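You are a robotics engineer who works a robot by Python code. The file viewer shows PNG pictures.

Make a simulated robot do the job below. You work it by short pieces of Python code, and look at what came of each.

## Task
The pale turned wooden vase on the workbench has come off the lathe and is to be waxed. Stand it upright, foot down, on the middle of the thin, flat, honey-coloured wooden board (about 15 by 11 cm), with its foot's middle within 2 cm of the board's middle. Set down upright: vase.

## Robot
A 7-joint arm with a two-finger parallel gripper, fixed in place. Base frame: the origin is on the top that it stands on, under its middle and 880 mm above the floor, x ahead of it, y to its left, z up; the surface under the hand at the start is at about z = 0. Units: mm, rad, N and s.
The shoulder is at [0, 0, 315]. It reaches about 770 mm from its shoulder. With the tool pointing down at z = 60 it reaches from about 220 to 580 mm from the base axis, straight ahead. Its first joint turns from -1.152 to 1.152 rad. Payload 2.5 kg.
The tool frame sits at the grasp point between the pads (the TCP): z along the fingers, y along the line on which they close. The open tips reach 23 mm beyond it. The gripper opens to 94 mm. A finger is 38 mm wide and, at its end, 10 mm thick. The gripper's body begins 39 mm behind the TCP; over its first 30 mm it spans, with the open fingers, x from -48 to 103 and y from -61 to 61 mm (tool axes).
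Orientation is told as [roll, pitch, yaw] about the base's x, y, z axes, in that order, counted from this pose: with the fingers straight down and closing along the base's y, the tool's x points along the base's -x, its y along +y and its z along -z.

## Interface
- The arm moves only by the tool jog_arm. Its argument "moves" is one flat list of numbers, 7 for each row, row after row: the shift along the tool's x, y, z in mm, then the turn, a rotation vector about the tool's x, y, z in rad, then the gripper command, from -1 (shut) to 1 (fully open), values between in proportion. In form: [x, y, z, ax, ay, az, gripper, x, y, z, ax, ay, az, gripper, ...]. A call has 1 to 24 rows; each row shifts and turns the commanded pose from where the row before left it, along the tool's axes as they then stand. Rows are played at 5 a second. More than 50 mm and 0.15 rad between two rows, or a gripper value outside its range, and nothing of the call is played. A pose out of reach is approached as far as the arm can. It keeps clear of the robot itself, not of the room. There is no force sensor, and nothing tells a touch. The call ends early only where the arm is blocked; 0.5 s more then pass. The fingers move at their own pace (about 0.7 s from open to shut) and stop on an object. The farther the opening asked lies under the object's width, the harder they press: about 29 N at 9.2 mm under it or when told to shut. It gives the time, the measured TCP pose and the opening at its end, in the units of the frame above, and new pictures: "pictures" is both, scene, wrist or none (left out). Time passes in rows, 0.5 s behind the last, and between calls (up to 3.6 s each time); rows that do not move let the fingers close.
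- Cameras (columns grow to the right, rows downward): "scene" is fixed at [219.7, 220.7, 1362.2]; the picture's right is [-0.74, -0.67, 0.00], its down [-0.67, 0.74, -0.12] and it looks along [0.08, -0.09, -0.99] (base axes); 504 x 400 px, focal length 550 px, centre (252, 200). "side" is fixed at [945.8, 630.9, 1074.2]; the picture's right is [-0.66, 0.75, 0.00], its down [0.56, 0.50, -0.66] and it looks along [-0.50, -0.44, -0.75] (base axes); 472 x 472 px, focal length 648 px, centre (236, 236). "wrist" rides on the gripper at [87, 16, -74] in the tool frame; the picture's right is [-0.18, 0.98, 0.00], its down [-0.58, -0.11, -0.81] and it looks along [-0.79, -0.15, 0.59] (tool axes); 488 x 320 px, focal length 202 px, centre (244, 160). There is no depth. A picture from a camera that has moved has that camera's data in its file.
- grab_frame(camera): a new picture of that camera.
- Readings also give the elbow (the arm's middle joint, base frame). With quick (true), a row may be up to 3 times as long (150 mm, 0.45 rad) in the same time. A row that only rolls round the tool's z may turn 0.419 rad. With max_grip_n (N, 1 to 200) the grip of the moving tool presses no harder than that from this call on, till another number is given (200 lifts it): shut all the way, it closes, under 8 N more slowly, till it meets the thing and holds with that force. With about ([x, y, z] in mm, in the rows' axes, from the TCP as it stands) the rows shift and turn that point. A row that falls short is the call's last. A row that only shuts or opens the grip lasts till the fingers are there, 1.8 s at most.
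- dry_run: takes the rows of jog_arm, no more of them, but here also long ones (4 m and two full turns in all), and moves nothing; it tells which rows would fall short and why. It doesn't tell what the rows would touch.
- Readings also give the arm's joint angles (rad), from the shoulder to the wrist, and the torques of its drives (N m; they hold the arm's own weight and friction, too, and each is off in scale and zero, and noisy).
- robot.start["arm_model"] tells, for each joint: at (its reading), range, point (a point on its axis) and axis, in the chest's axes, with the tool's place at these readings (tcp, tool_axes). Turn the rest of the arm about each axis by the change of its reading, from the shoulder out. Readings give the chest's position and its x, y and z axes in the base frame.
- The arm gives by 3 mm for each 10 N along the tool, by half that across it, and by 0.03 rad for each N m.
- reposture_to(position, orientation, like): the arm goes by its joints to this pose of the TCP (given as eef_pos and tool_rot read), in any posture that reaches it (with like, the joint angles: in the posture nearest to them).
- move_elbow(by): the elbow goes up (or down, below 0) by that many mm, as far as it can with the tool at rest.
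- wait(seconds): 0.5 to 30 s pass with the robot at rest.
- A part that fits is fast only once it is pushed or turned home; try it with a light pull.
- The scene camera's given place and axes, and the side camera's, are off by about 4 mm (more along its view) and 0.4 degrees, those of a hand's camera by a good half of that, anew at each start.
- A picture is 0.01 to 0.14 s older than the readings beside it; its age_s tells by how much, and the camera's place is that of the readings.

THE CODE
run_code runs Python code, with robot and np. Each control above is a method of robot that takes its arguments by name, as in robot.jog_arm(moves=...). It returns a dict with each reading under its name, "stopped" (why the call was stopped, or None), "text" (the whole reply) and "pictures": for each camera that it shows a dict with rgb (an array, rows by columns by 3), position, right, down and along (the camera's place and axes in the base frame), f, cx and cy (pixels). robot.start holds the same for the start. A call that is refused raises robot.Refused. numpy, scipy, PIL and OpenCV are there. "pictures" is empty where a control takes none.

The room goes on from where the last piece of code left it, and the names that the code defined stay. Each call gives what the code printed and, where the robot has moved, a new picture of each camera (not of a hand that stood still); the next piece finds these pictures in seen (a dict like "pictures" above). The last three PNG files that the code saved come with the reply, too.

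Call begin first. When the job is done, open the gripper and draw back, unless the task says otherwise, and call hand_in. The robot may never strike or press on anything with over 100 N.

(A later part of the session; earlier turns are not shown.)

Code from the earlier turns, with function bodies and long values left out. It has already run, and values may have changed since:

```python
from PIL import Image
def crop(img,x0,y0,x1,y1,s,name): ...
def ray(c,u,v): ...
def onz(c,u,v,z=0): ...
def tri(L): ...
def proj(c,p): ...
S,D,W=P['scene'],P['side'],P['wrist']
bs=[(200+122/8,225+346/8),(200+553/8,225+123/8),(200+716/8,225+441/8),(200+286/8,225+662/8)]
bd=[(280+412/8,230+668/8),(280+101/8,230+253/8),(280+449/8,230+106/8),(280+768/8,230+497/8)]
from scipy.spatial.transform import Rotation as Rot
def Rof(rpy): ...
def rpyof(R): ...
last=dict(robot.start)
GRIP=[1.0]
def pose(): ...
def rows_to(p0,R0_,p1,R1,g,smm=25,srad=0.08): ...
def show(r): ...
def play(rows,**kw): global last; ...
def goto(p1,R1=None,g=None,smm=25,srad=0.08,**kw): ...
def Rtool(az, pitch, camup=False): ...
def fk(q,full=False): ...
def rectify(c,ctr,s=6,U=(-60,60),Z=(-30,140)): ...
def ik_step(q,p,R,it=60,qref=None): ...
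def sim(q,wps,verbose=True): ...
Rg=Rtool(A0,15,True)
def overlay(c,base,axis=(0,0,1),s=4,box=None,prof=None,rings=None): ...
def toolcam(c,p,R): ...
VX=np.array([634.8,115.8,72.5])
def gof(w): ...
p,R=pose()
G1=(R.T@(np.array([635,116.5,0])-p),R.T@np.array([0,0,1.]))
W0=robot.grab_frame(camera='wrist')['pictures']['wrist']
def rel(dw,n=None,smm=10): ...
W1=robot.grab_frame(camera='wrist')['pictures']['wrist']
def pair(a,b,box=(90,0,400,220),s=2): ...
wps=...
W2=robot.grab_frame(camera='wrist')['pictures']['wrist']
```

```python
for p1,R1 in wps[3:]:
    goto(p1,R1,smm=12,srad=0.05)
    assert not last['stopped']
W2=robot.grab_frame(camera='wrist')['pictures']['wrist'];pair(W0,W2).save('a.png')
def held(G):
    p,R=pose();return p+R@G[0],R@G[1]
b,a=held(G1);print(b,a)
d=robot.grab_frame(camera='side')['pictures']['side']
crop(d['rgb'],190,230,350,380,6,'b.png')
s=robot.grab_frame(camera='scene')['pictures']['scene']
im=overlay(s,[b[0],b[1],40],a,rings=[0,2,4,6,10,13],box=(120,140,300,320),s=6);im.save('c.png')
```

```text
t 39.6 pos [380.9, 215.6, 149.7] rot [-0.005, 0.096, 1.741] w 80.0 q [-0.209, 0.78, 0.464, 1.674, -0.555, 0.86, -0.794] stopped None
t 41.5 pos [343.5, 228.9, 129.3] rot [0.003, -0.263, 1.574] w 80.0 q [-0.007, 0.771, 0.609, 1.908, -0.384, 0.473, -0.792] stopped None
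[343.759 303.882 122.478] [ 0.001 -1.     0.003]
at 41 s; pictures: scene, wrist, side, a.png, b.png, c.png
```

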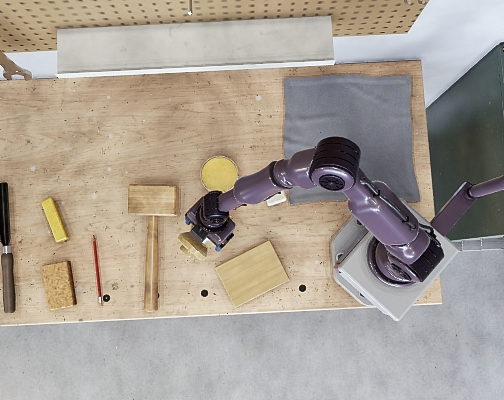

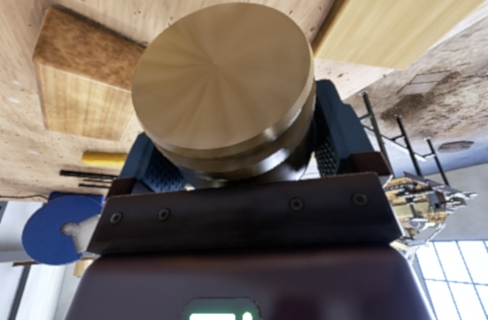

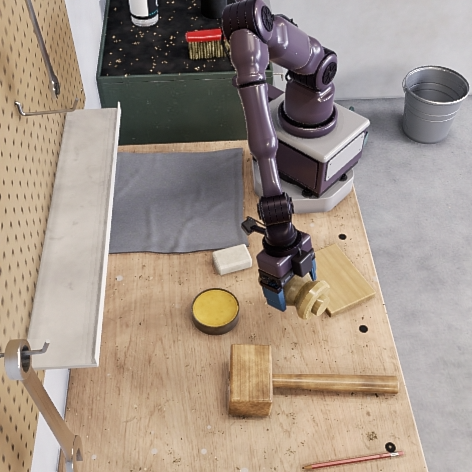

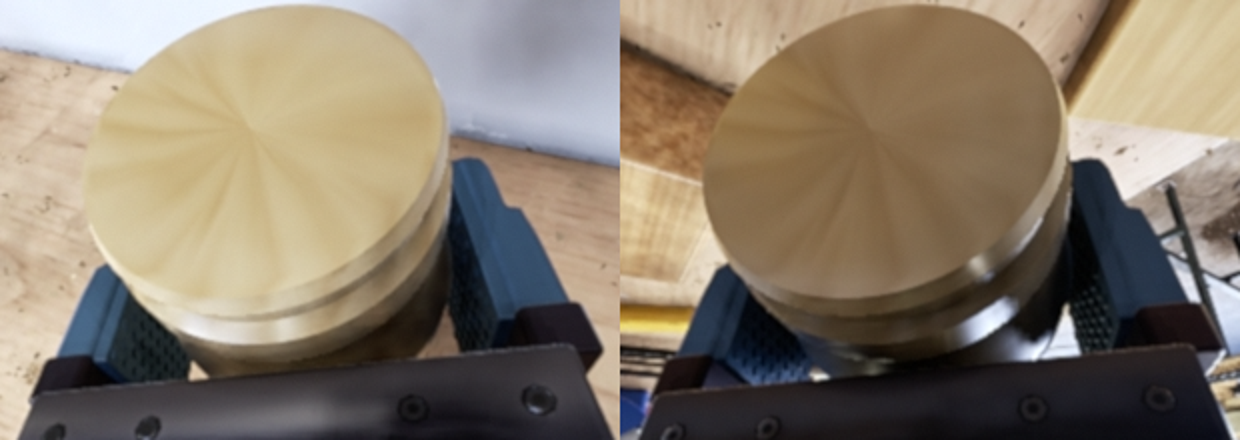

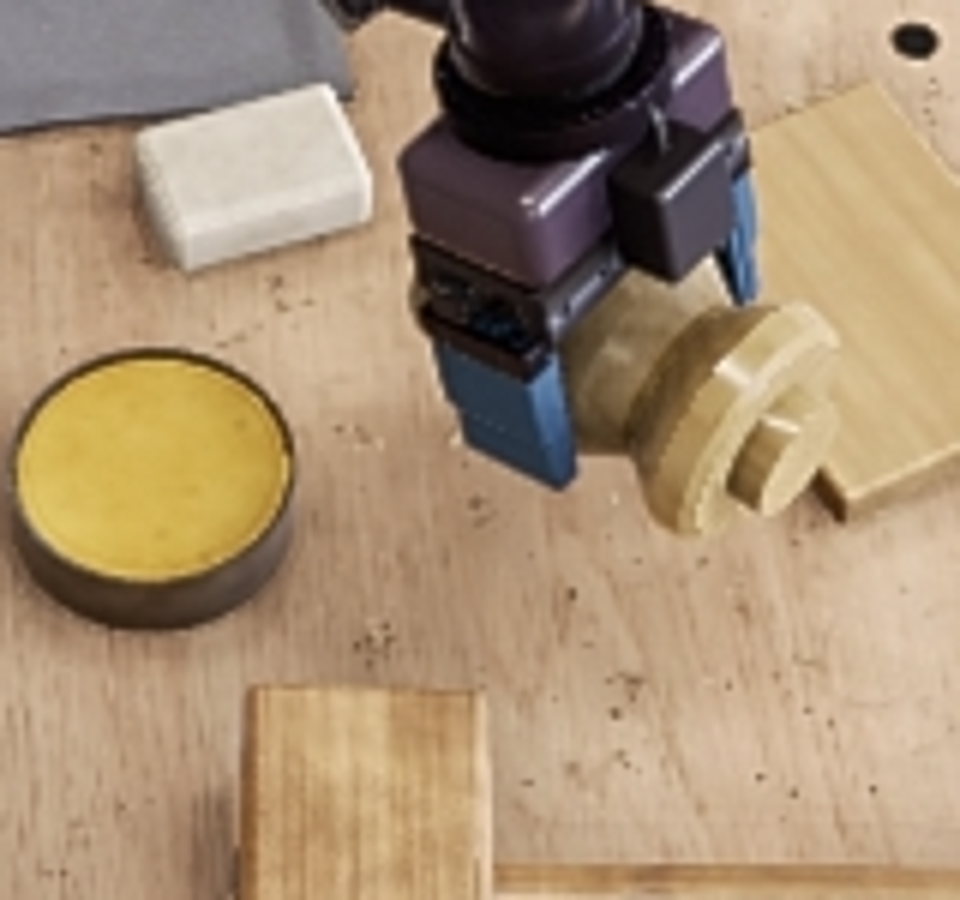

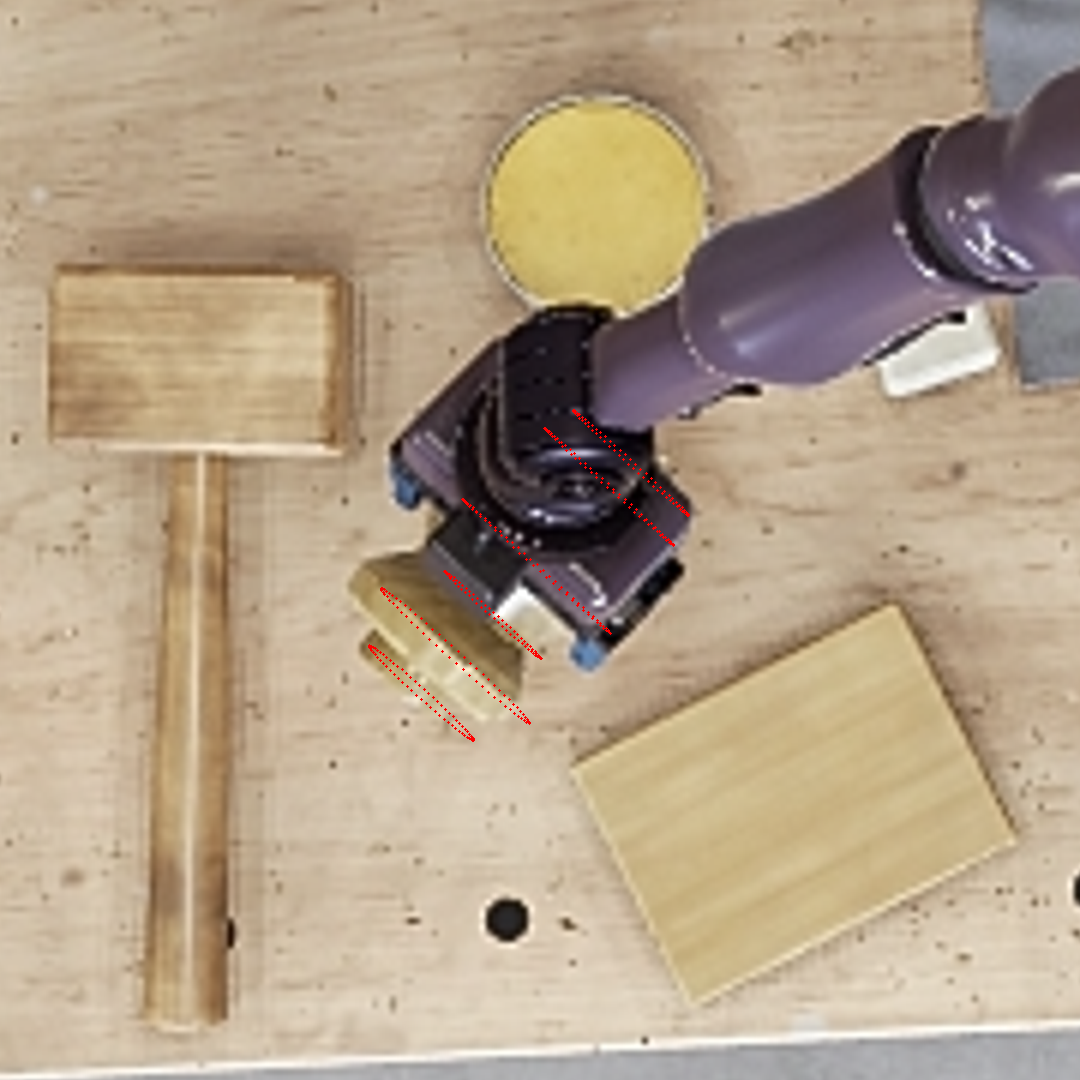

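```python
wps2=[([400,240,230],Rtool(-120,120,True)),([430,260,330],Rtool(-146,145,True))]
q=sim(last['joint angles'],wps2)
for p1,R1 in wps2:
    goto(p1,R1,smm=12,srad=0.05)
    assert not last['stopped']
b,a=held(G1);print(b,a)
d=robot.grab_frame(camera='side')['pictures']['side']
u,v=proj(d,b+a*20).astype(int)
crop(d['rgb'],u-55,v-55,u+55,v+55,9,'b.png')
s=robot.grab_frame(camera='scene')['pictures']['scene']
u,v=proj(s,b+a*40).astype(int)
crop(s['rgb'],u-55,v-55,u+55,v+55,9,'c.png')
```

```text
[400. 240. 230.] q [-0.43  0.47  0.    1.88  0.72  0.45 -1.21] err 0.000 lim 0.66 elbow [147.  68. 569.] wrist [357. 166. 378.]
[430. 260. 330.] q [-0.65  0.29 -0.15  1.96  2.2   0.11 -2.22] err 0.000 lim 0.46 elbow [ 92.  65. 595.] wrist [314. 182. 428.]
t 44.3 pos [400.9, 241.1, 228.3] rot [0.008, -0.523, 1.041] w 80.0 q [0.103, 0.576, 0.677, 1.871, -0.122, 0.367, -0.527] stopped None
t 47.5 pos [428.6, 260.7, 333.9] rot [-0.006, -0.965, 0.597] w 80.0 q [-0.316, 0.288, 0.243, 1.962, 0.112, -0.065, -0.194] stopped None
[480.001 294.751 377.112] [-0.635 -0.427 -0.644]
at 47 s; pictures: scene, wrist, side, b.png, c.png
```

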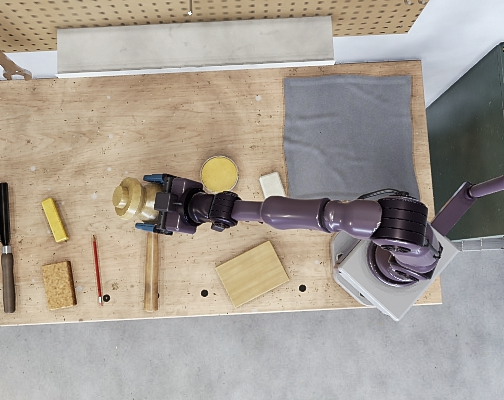

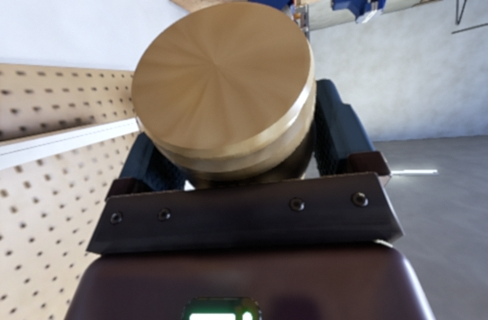

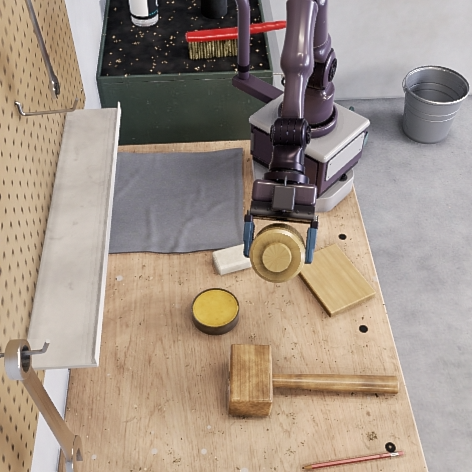

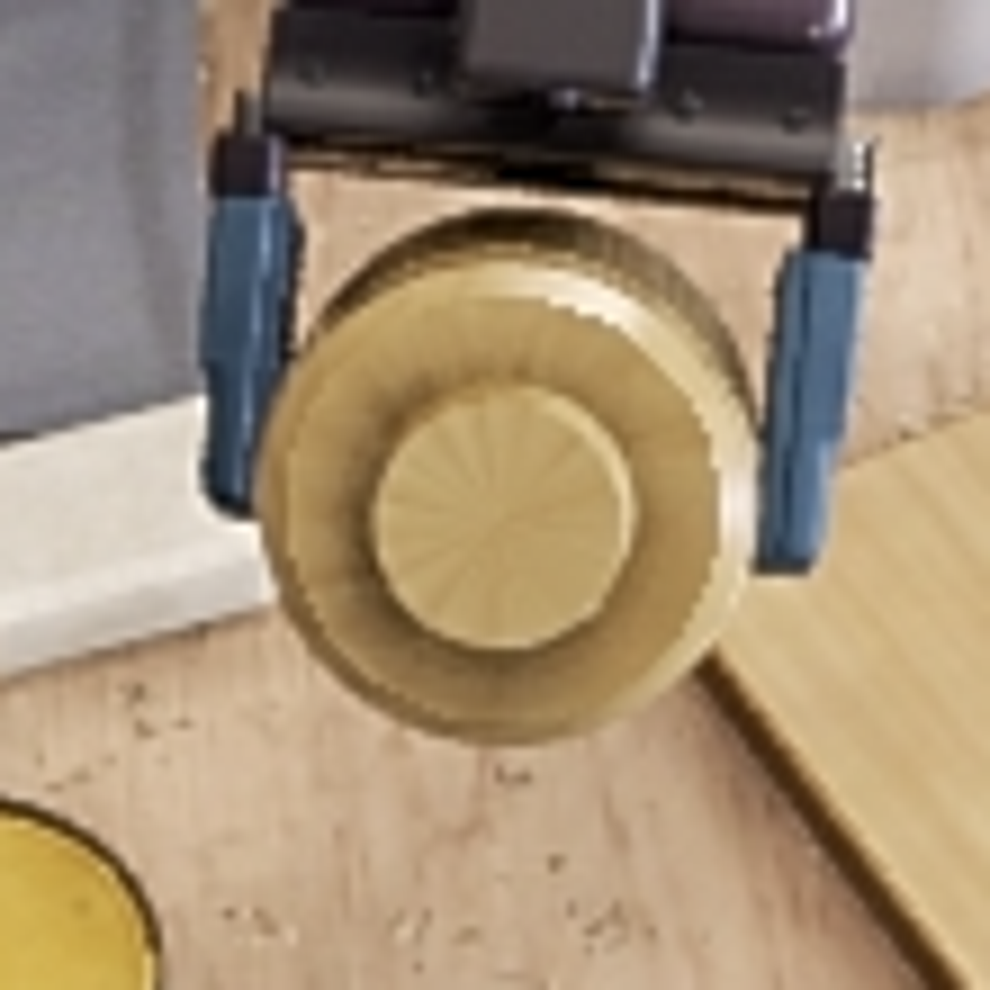

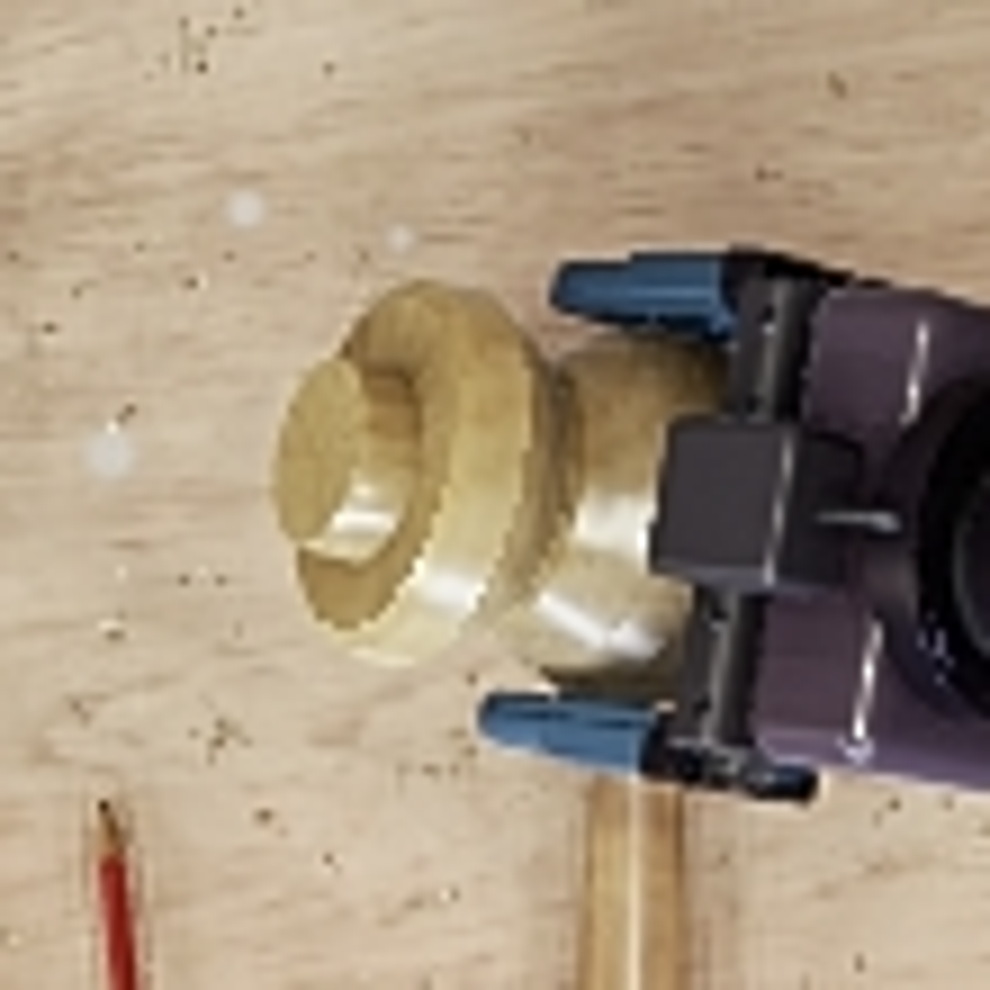

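```python
wps3=[([400,240,230],Rtool(-120,120,True)),([360,230,210],Rtool(-150,90,True)),([320,220,200],Rtool(-190,55,True)),([280,200,190],Rtool(-210,30,True)),([210,235,160],Rtool(-210,15,True)),([208,236,91],Rtool(-210,15,True))]
q=sim(last['joint angles'],wps3)
VB=[]
for p1,R1 in wps3[:4]:
    goto(p1,R1,smm=12,srad=0.05)
    assert not last['stopped']
    VB.append(robot.grab_frame(camera='wrist')['pictures']['wrist'])
pair(VB[0],VB[1],(0,0,488,320),2).save('a.png');pair(VB[2],VB[3],(0,0,488,320),2).save('b.png')
```

```text
[400. 240. 230.] q [-0.34  0.48  0.12  1.88  0.61  0.42 -1.13] err 0.000 lim 0.60 elbow [151.  57. 569.] wrist [357. 166. 378.]
[360. 230. 210.] q [-0.6   0.56 -0.04  1.72  0.03  0.86  0.02] err 0.000 lim 0.52 elbow [151. 101. 555.] wrist [360. 230. 381.]
[320. 220. 200.] q [-0.45  0.73 -0.    1.56  0.35  1.37  0.46] err 0.000 lim 0.53 elbow [199.  97. 519.] wrist [417. 203. 340.]
[280. 200. 190.] q [-0.29  0.79  0.01  1.74  0.69  1.5   0.44] err 0.000 lim 0.51 elbow [223.  68. 506.] wrist [408. 126. 275.]
[210. 235. 160.] q [-0.39  0.92  0.02  1.87  0.88  1.52  0.29] err 0.000 lim 0.49 elbow [235.  98. 476.] wrist [353. 152. 204.]
[208. 236.  91.] q [-0.41  1.13  0.    1.77  0.9   1.46  0.2 ] err 0.000 lim 0.49 elbow [259. 113. 419.] wrist [351. 153. 135.]
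t 50.5 pos [400.6, 239.4, 226.7] rot [0.0, -0.522, 1.047] w 80.0 q [0.129, 0.588, 0.712, 1.876, -0.197, 0.367, -0.468] stopped None
t 53.9 pos [360.2, 229.4, 212.2] rot [-0.006, 0.001, 0.522] w 80.0 q [-0.312, 0.576, 0.337, 1.721, -0.241, 0.887, 0.232] stopped None
t 58.0 pos [318.2, 219.6, 199.4] rot [0.004, 0.614, -0.166] w 80.0 q [-0.237, 0.757, 0.309, 1.567, 0.168, 1.332, 0.604] stopped None
t 60.8 pos [282.1, 200.7, 190.3] rot [0.009, 1.047, -0.52] w 80.0 q [-0.03, 0.831, 0.356, 1.733, 0.503, 1.386, 0.6] stopped None
at 61 s; pictures: scene, wrist, side, a.png, b.png
```

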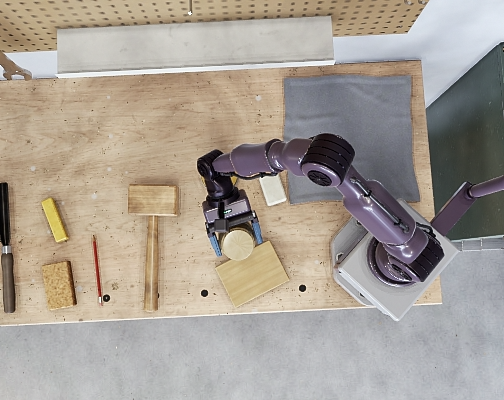

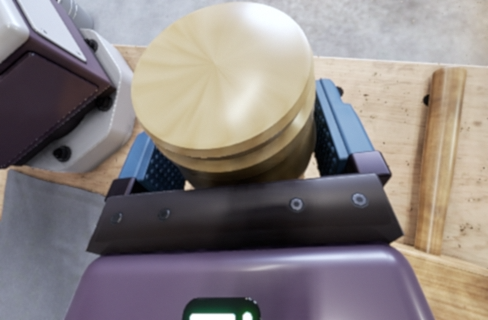

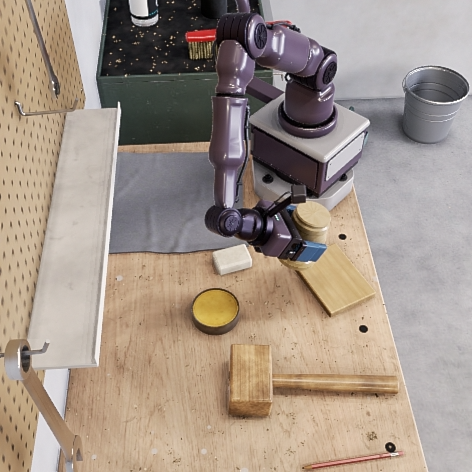

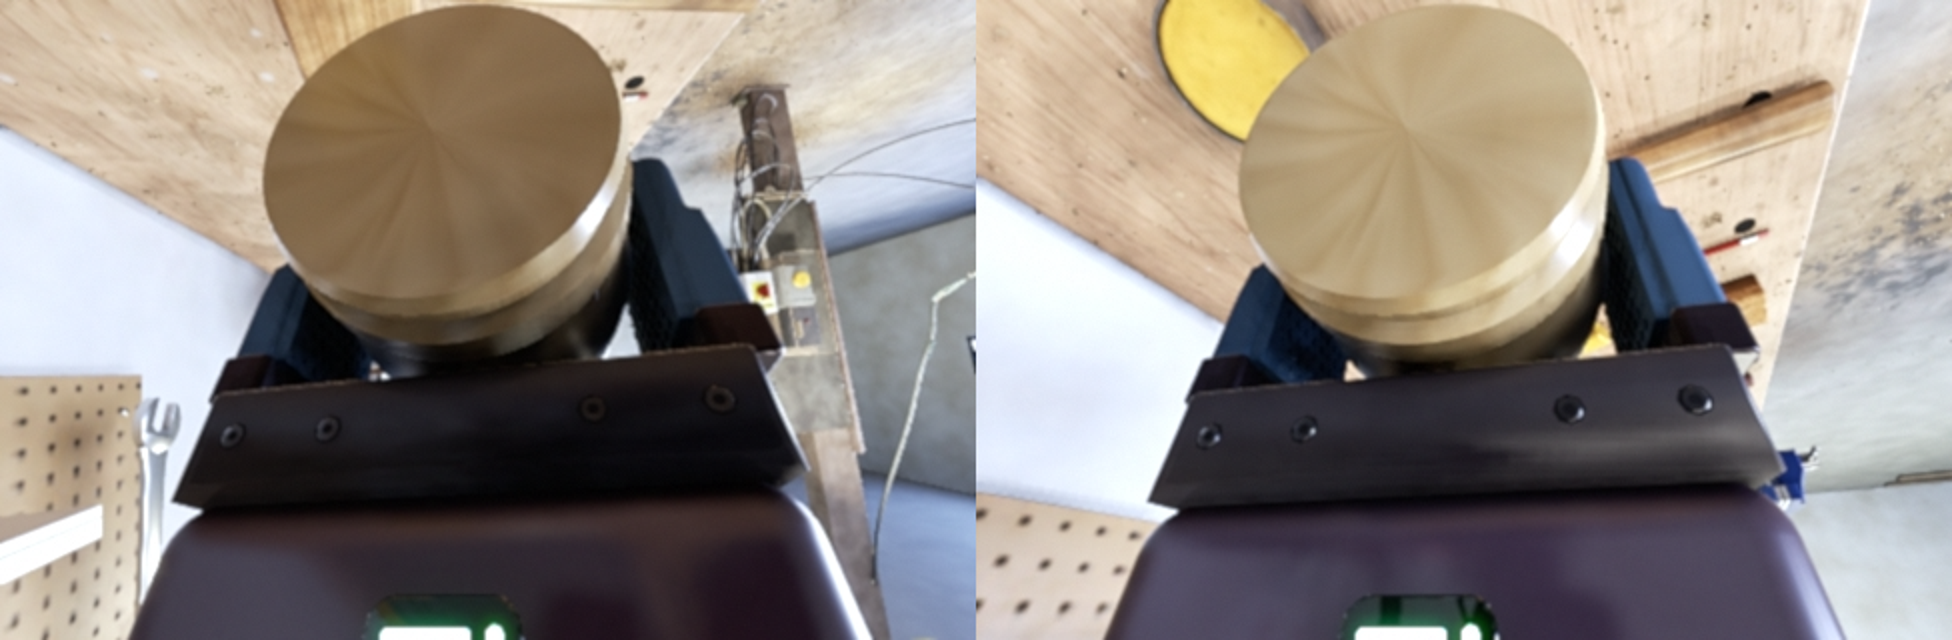

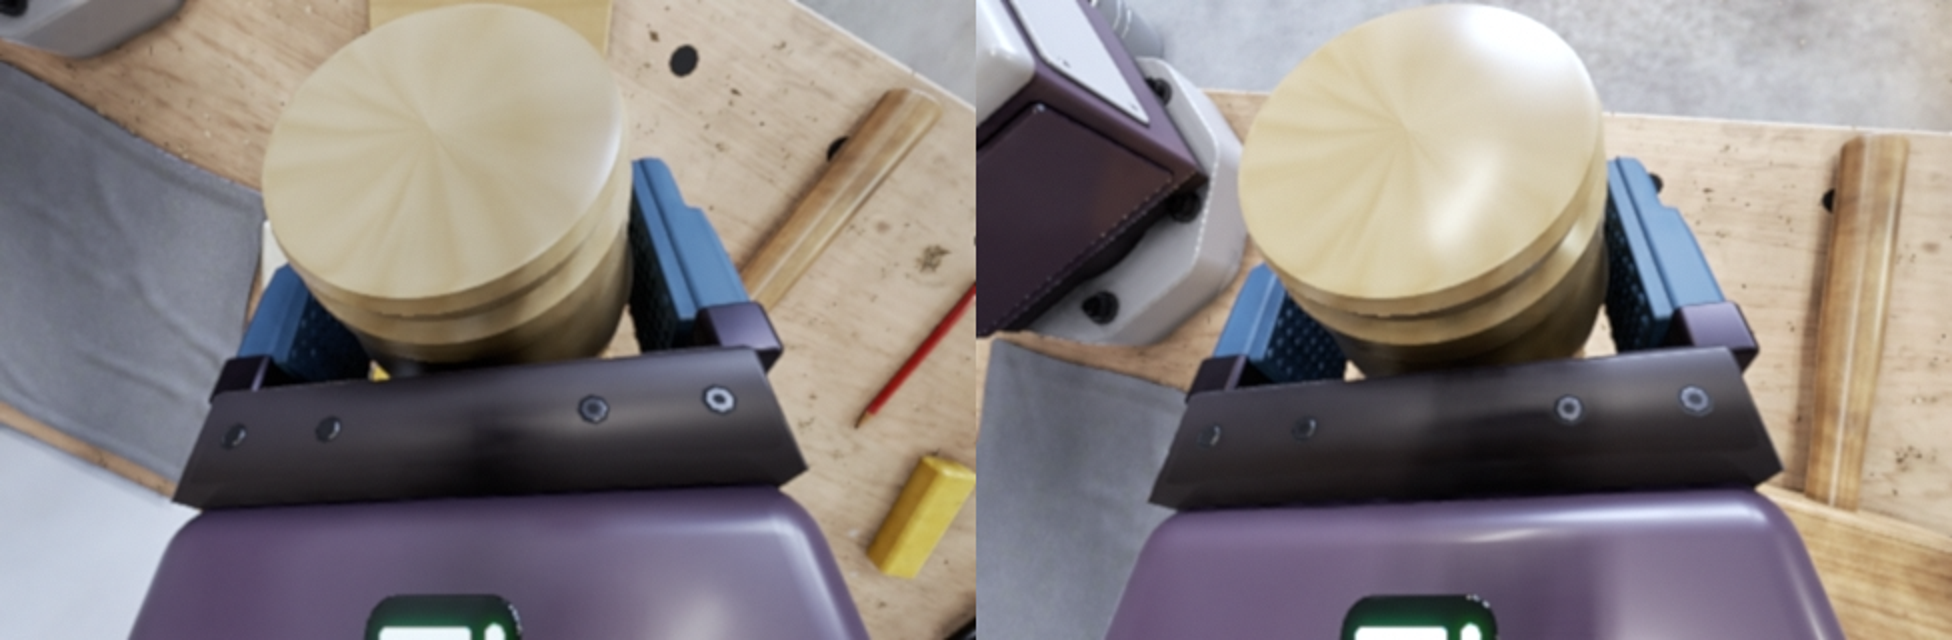

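```python
crop(W2['rgb'],295,0,415,90,9,'a.png')
print({k:v for k,v in W2.items() if k!='rgb'})
print(proj(W2,[[278.7,289.2,16],[278.7,289.2,0],[178.3,325.8,16]]))
print(proj(VB[2],[257.6,352,0]),proj(W2,[257.6,352,0]),proj(VB[3],[257.6,352,0]))
print(onz(VB[2],683/2,60/2,0))
for c in (S,D):
    print([onz(c,*uv,15).round(1) for uv in (bs if c is S else bd)])
crop(D['rgb'],285,250,385,325,12,'b.png')
crop(VB[2]['rgb'],170,0,370,60,6,'c.png')
```

```text
{'position': array([328.2, 126.1, 178. ]), 'right': array([-0.984,  0.172,  0.05 ]), 'down': array([0.109, 0.352, 0.93 ]), 'along': array([ 0.143,  0.92 , -0.365]), 'f': 202.0, 'cx': 244.0, 'cy': 160.0, 'age_s': 0.041}
[[312.661  61.444]
 [309.953  49.763]
 [402.512  71.801]]
[343.188  33.066] [320.493  87.964] [338.033  94.553]
[253.481 350.613   0.   ]
[array([280.1, 287.2,  15. ]), array([228.1, 148.9,  15. ]), array([127.1, 187.4,  15. ]), array([179.4, 323.7,  15. ])]
[array([275., 290.,  15.]), array([222. , 151.3,  15. ]), array([119.8, 190.1,  15. ]), array([173. , 326.8,  15. ])]
at 61 s; pictures: a.png, b.png, c.png
```

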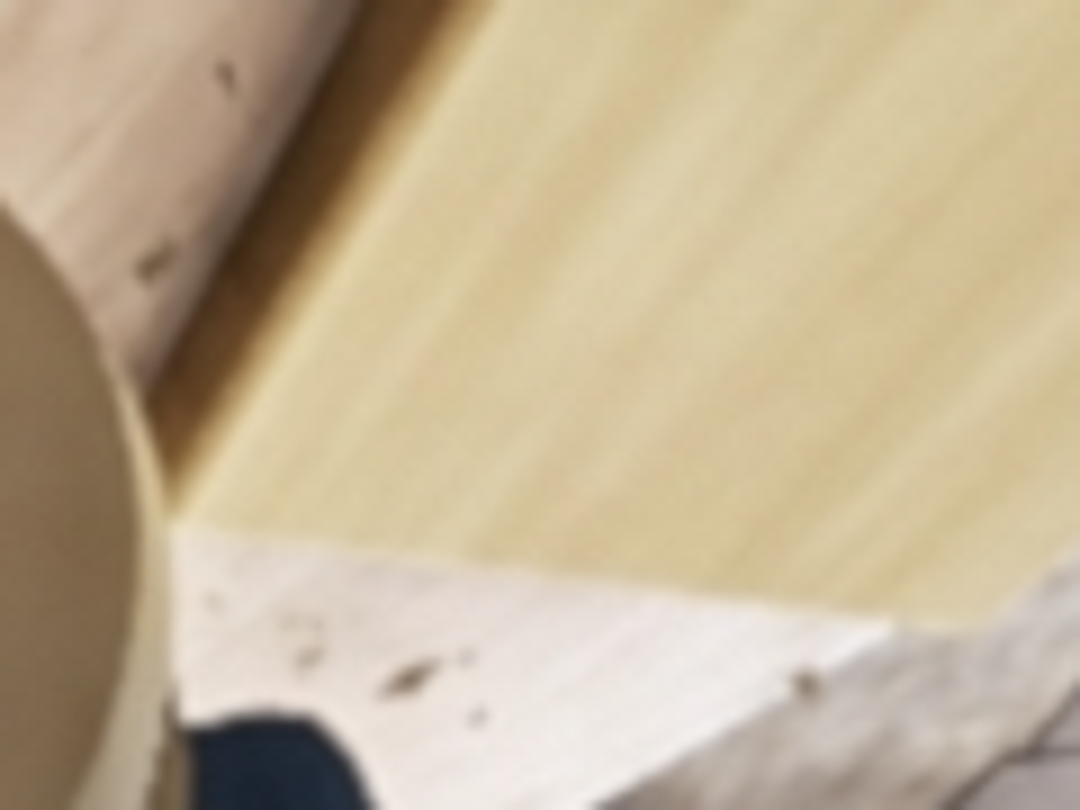

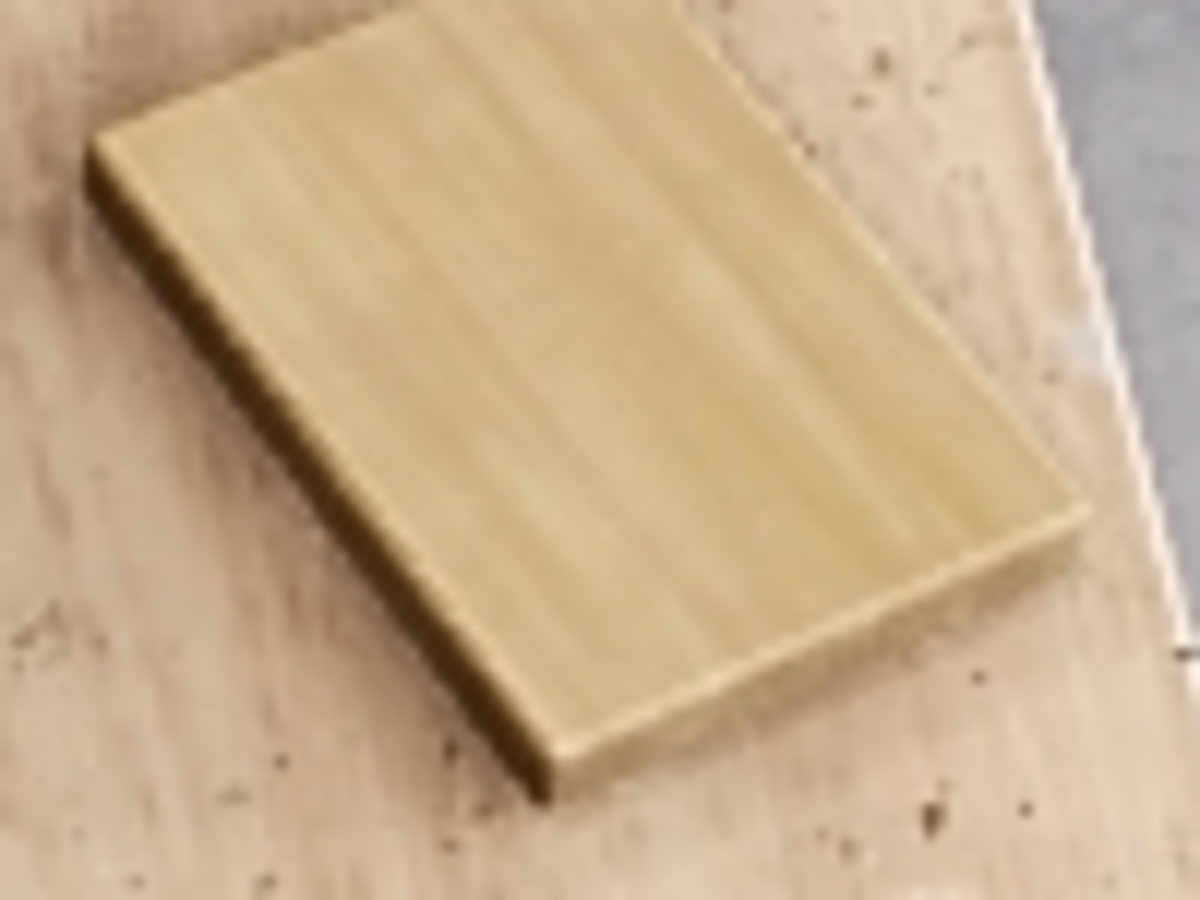

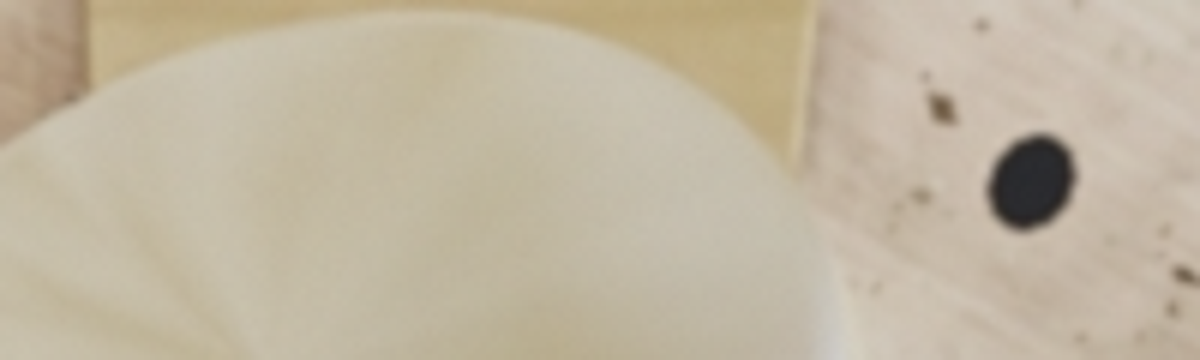

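```python
c=W2
b1=onz(c,295+360/9,0,0);b2=onz(c,295+150/9,385/9,0)
n=np.cross(b2-b1,[0,0,1]);n/=np.linalg.norm(n)
for uv in [(295+490/9,0),(295+178/9,520/9)]:
    o,d=ray(c,*uv);print('top edge',o+d*((b1-o)@n)/(d@n))
print(onz(c,295+175/9,528/9,16),onz(c,295+975/9,635/9,16))
print(onz(VB[2],170+1032/6,182/6,0))
BC=np.array([201.,237.5,16.])
Rp=Rtool(-210,15,True)
# tool attitude that makes the vase axis exactly vertical
a=Rp@G1[1];Rp=Rot.from_rotvec(np.cross(a,[0,0,1.])).as_matrix()@Rp
Pp=BC-Rp@G1[0];print(Pp,rpyof(Rp))
goto(Pp+[0,0,65],Rp,smm=12,srad=0.05)
goto(Pp+[0,0,25],Rp,smm=8,srad=0.05)
print(held(G1),last['joint torques'],last['elbow'])
d=robot.grab_frame(camera='side')['pictures']['side']
crop(d['rgb'],240,190,390,330,7,'b.png')
s=robot.grab_frame(camera='scene')['pictures']['scene']
crop(s['rgb'],190,195,320,320,8,'c.png')
```

```text
top edge [260.469 234.418  18.775]
top edge [278.259 281.875  19.241]
[277.408 286.089  16.   ] [178.368 324.003  16.   ]
[254.058 351.127   0.   ]
[206.907 234.507  91.   ] [ 0.011  1.305 -0.513]
t 62.9 pos [205.7, 234.3, 156.9] rot [-0.006, 1.308, -0.53] w 80.0 q [-0.044, 0.986, 0.438, 1.885, 0.632, 1.302, 0.494] stopped None
t 64.4 pos [207.8, 235.4, 115.4] rot [0.022, 1.303, -0.506] w 80.0 q [-0.065, 1.11, 0.407, 1.819, 0.604, 1.262, 0.447] stopped None
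(array([202.141, 238.531,  40.386]), array([-0.003, -0.002,  1.   ])) [-0.75, -13.27, 4.3, -0.85, 0.64, 1.69, -0.08] [277.2, 28.6, 432.1]
at 64 s; pictures: scene, wrist, side, b.png, c.png
```

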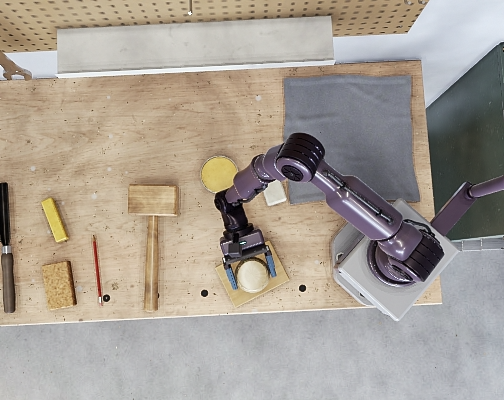

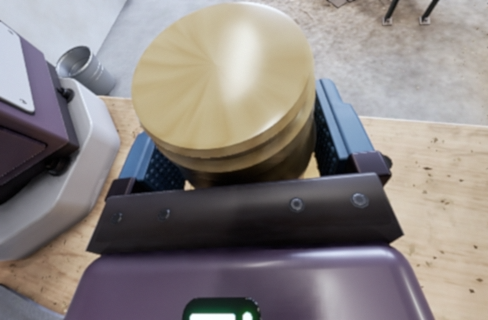

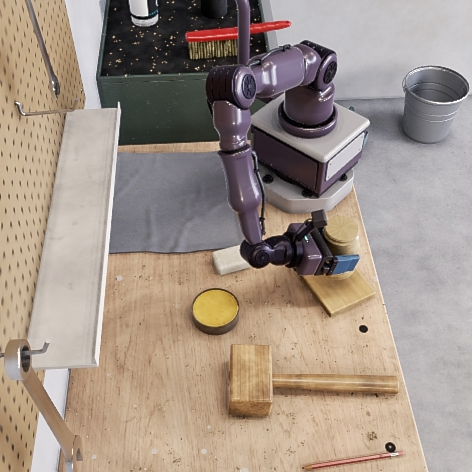

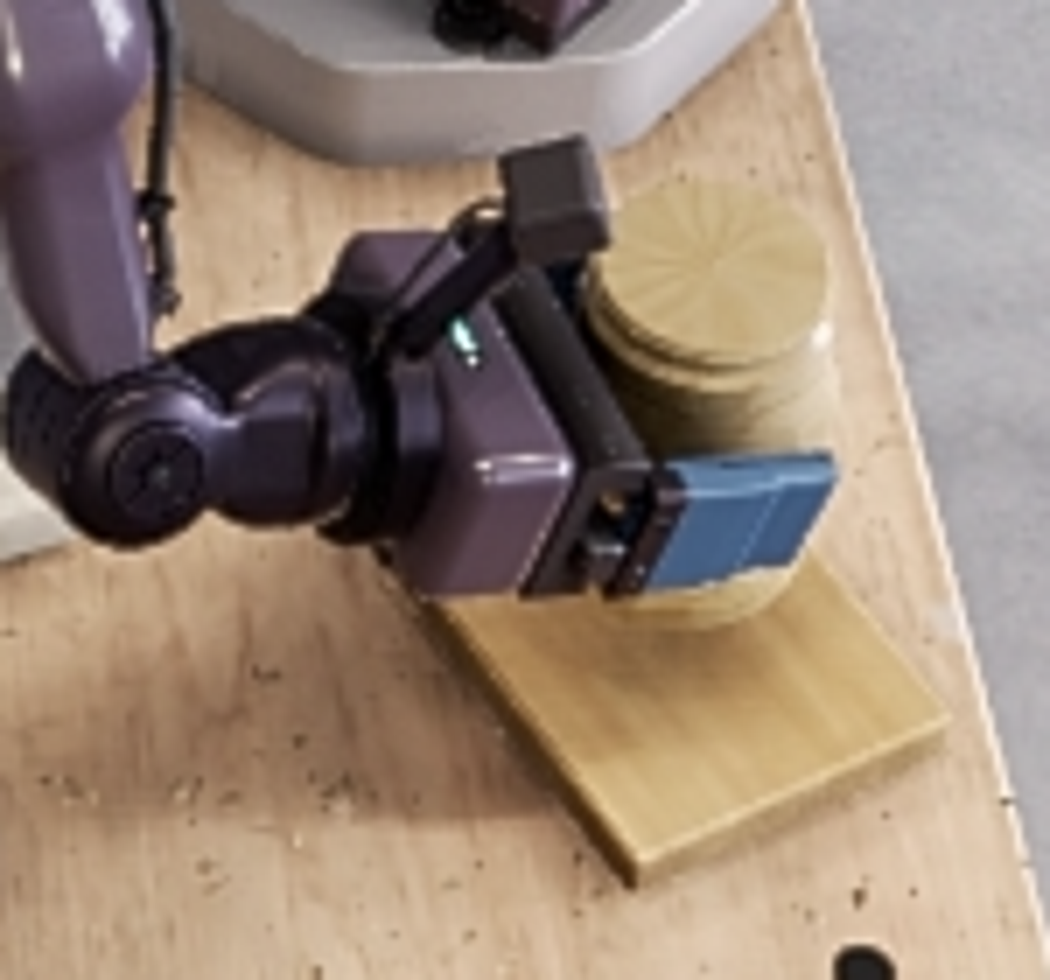

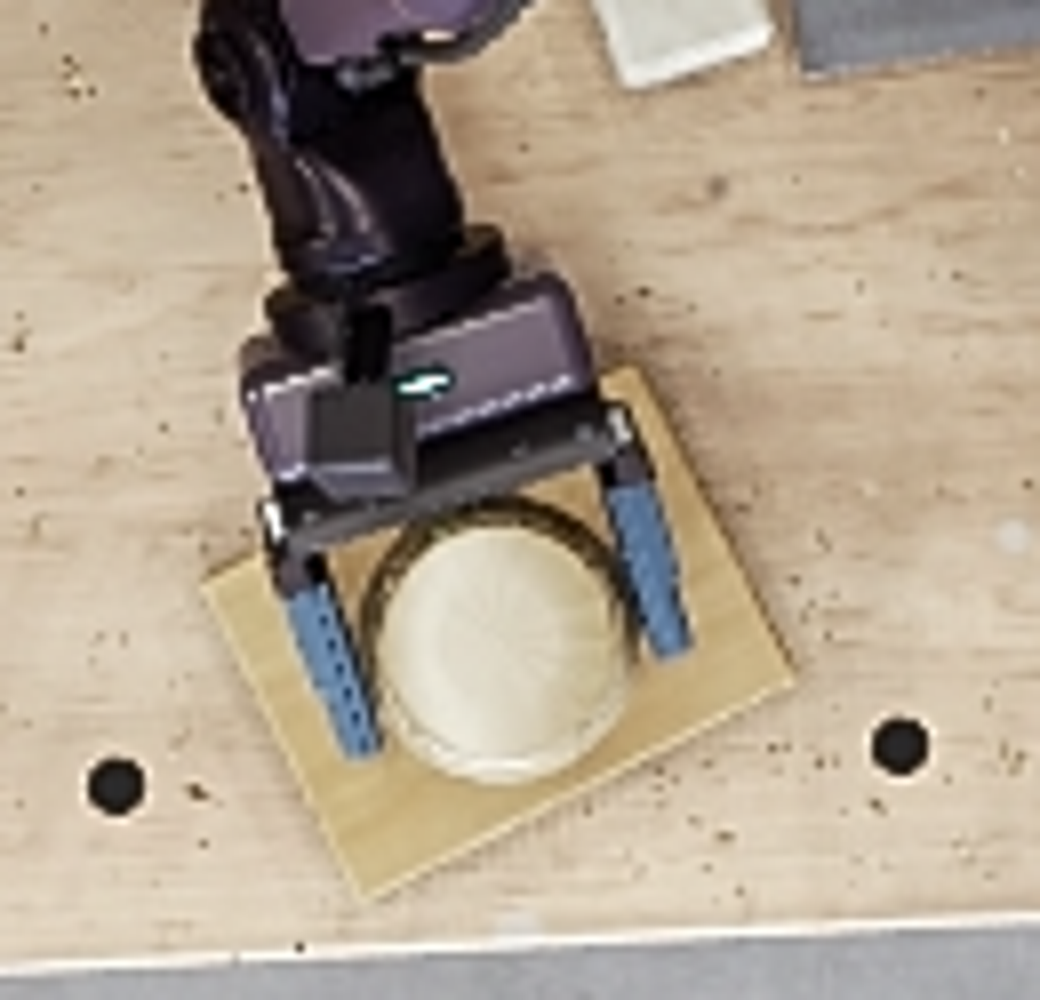

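```python
rel([-1,-1,-16],smm=4)
def st():
    b,a=held(G1);pf,Rf=fk(last['joint angles'])
    print('  foot',b.round(1),'fk foot z %.1f'%(pf+Rf@G1[0])[2],'axis',a.round(3),'tq',last['joint torques'])
st()
T=[np.array(last['joint torques'])]
for i in range(12):
    p,R=pose()
    last=robot.jog_arm(moves=[float(x) for x in list(R.T@np.array([0,0,-1.]))+[0,0,0,-1]]);st()
    T.append(np.array(last['joint torques']))
    base=np.mean(T[:3],0)
    if last['stopped'] or (i>=2 and base[5]-T[-1][5]>0.4): print('touch');break
```

```text
t 65.7 pos [207.0, 233.4, 98.8] rot [0.02, 1.303, -0.506] w 80.0 q [-0.07, 1.159, 0.393, 1.792, 0.595, 1.248, 0.428] stopped None
  foot [201.3 236.5  23.8] fk foot z 23.3 axis [-0.003 -0.001  1.   ] tq [-1.17, -13.88, 4.47, -0.83, 0.66, 1.72, -0.08]
  foot [201.3 235.2  23.3] fk foot z 22.6 axis [-0.003 -0.001  1.   ] tq [-0.91, -13.36, 4.16, -1.13, 0.65, 1.76, -0.08]
  foot [200.9 235.7  21.4] fk foot z 22.2 axis [-0.002 -0.002  1.   ] tq [-1.15, -12.95, 4.1, -1.07, 0.65, 1.79, -0.13]
  foot [202.5 235.2  21.4] fk foot z 20.3 axis [-0.002 -0.002  1.   ] tq [-1.02, -13.4, 4.32, -0.74, 0.59, 1.74, -0.1]
  foot [202.6 235.4  19.6] fk foot z 19.8 axis [-0.002 -0.002  1.   ] tq [-0.49, -12.8, 3.91, -0.94, 0.54, 1.92, -0.13]
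  foot [201.4 235.7  17.7] fk foot z 17.8 axis [-0.003 -0.001  1.   ] tq [-1.29, -13.41, 4.25, -0.92, 0.56, 1.77, -0.12]
  foot [201.3 234.9  18. ] fk foot z 17.6 axis [-0.003 -0.001  1.   ] tq [-0.79, -13.14, 4.14, -0.99, 0.6, 1.74, -0.1]
  foot [201.4 235.   18. ] fk foot z 17.6 axis [-0.002 -0.002  1.   ] tq [-1.02, -12.53, 3.97, -0.9, 0.59, 1.36, -0.13]
  foot [201.4 234.9  18. ] fk foot z 17.5 axis [-0.002 -0.002  1.   ] tq [-1.26, -11.1, 3.17, -1.27, 0.34, 0.67, -0.08]
touch
at 69 s; pictures: scene, wrist, side
```

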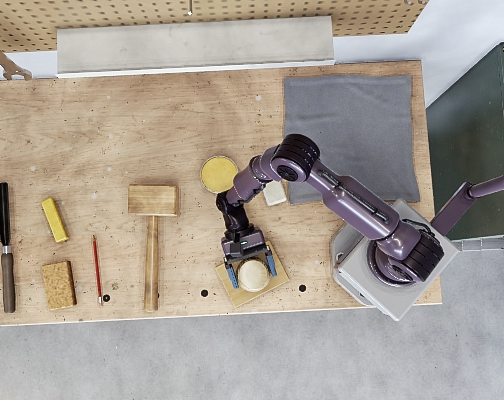

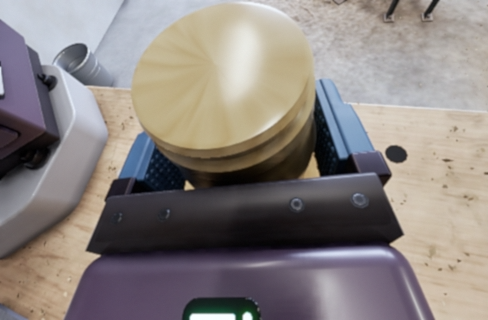

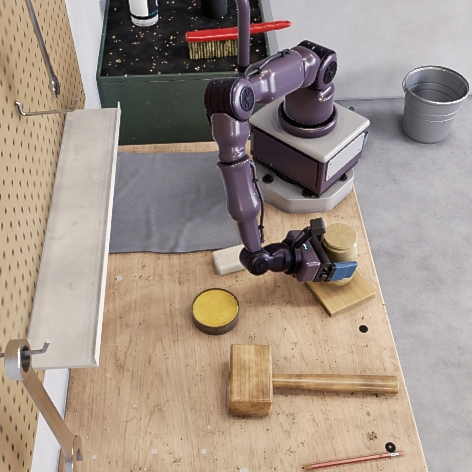

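```python
rel([0,0,0.5]);st()
for w_ in (74,79,83,88,94):
    play([[0,0,0,0,0,0,gof(w_)]]*2)
GRIP[0]=1
st()
W3=robot.grab_frame(camera='wrist')['pictures']['wrist'];pair(W0,W3).save('a.png')
```

```text
t 69.7 pos [207.3, 232.0, 93.1] rot [0.011, 1.305, -0.515] w 80.0 q [-0.073, 1.178, 0.389, 1.78, 0.592, 1.246, 0.426] stopped None
  foot [201.4 235.   18.1] fk foot z 17.5 axis [-0.  0.  1.] tq [-1.29, -11.61, 3.15, -2.11, 0.55, 0.48, -0.11]
t 70.2 pos [207.3, 232.0, 93.0] rot [0.015, 1.306, -0.51] w 79.7 q [-0.073, 1.178, 0.389, 1.78, 0.59, 1.246, 0.424] stopped None
t 70.8 pos [207.2, 232.0, 92.9] rot [0.016, 1.309, -0.509] w 79.8 q [-0.073, 1.18, 0.389, 1.778, 0.59, 1.248, 0.424] stopped None
t 71.4 pos [207.0, 234.1, 90.6] rot [0.005, 1.299, -0.519] w 82.9 q [-0.077, 1.178, 0.387, 1.78, 0.59, 1.241, 0.426] stopped None
t 72.2 pos [207.0, 234.1, 90.5] rot [0.005, 1.299, -0.519] w 87.7 q [-0.077, 1.178, 0.387, 1.78, 0.59, 1.241, 0.426] stopped None
t 73.0 pos [207.0, 234.1, 90.5] rot [0.005, 1.299, -0.519] w 94.0 q [-0.077, 1.178, 0.387, 1.78, 0.59, 1.241, 0.426] stopped None
  foot [201.4 236.8  15.5] fk foot z 16.1 axis [-0.004  0.004  1.   ] tq [-0.78, -12.56, 3.38, -0.88, 0.38, 1.23, -0.08]
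at 73 s; pictures: scene, wrist, side, a.png
```

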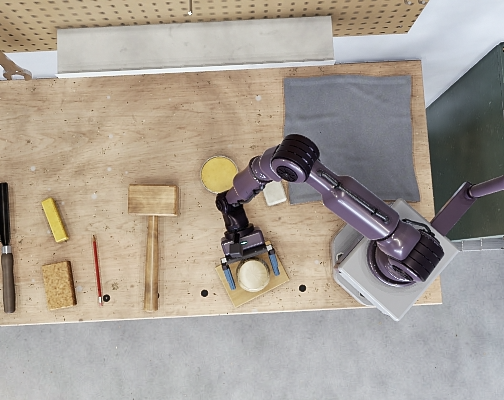

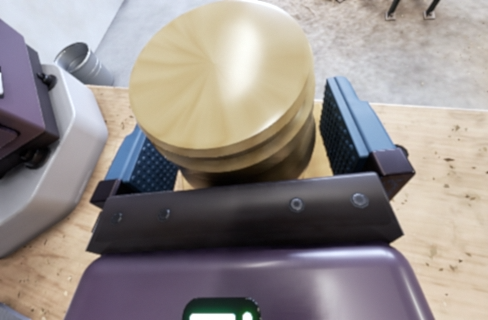

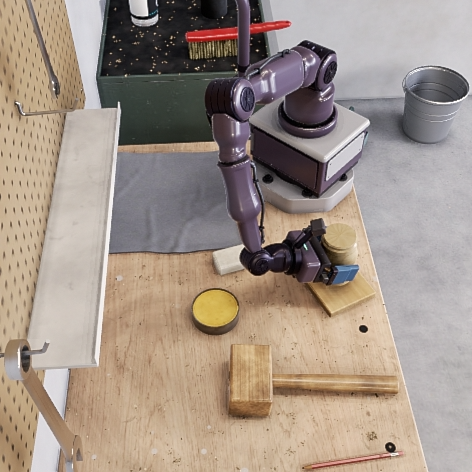

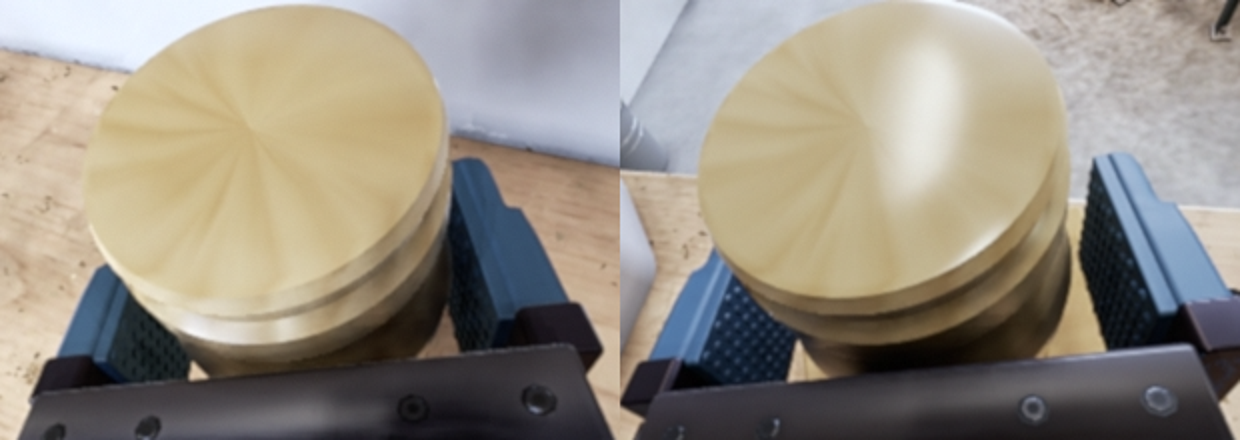

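```python
play([[0,0,-5,0,0,0,1]]*6+[[0,0,-10,0,0,0,1]]*5)
rel([0,0,60],smm=12)
W4=robot.grab_frame(camera='wrist')['pictures']['wrist']
overlay(W4,(201.4,235.5,18),rings=[2,6,13],s=3).save('a.png')
d=robot.grab_frame(camera='side')['pictures']['side']
crop(d['rgb'],280,200,390,330,8,'b.png')
s=robot.grab_frame(camera='scene')['pictures']['scene']
crop(s['rgb'],200,225,310,320,8,'c.png')
```

```text
t 75.7 pos [273.5, 193.3, 112.3] rot [0.006, 1.301, -0.52] w 94.0 q [-0.01, 1.164, 0.333, 1.592, 0.517, 1.468, 0.482] stopped None
t 77.1 pos [273.5, 194.6, 172.1] rot [0.004, 1.299, -0.52] w 94.0 q [0.012, 0.995, 0.365, 1.679, 0.552, 1.525, 0.538] stopped None
at 77 s; pictures: scene, wrist, side, a.png, b.png, c.png
```

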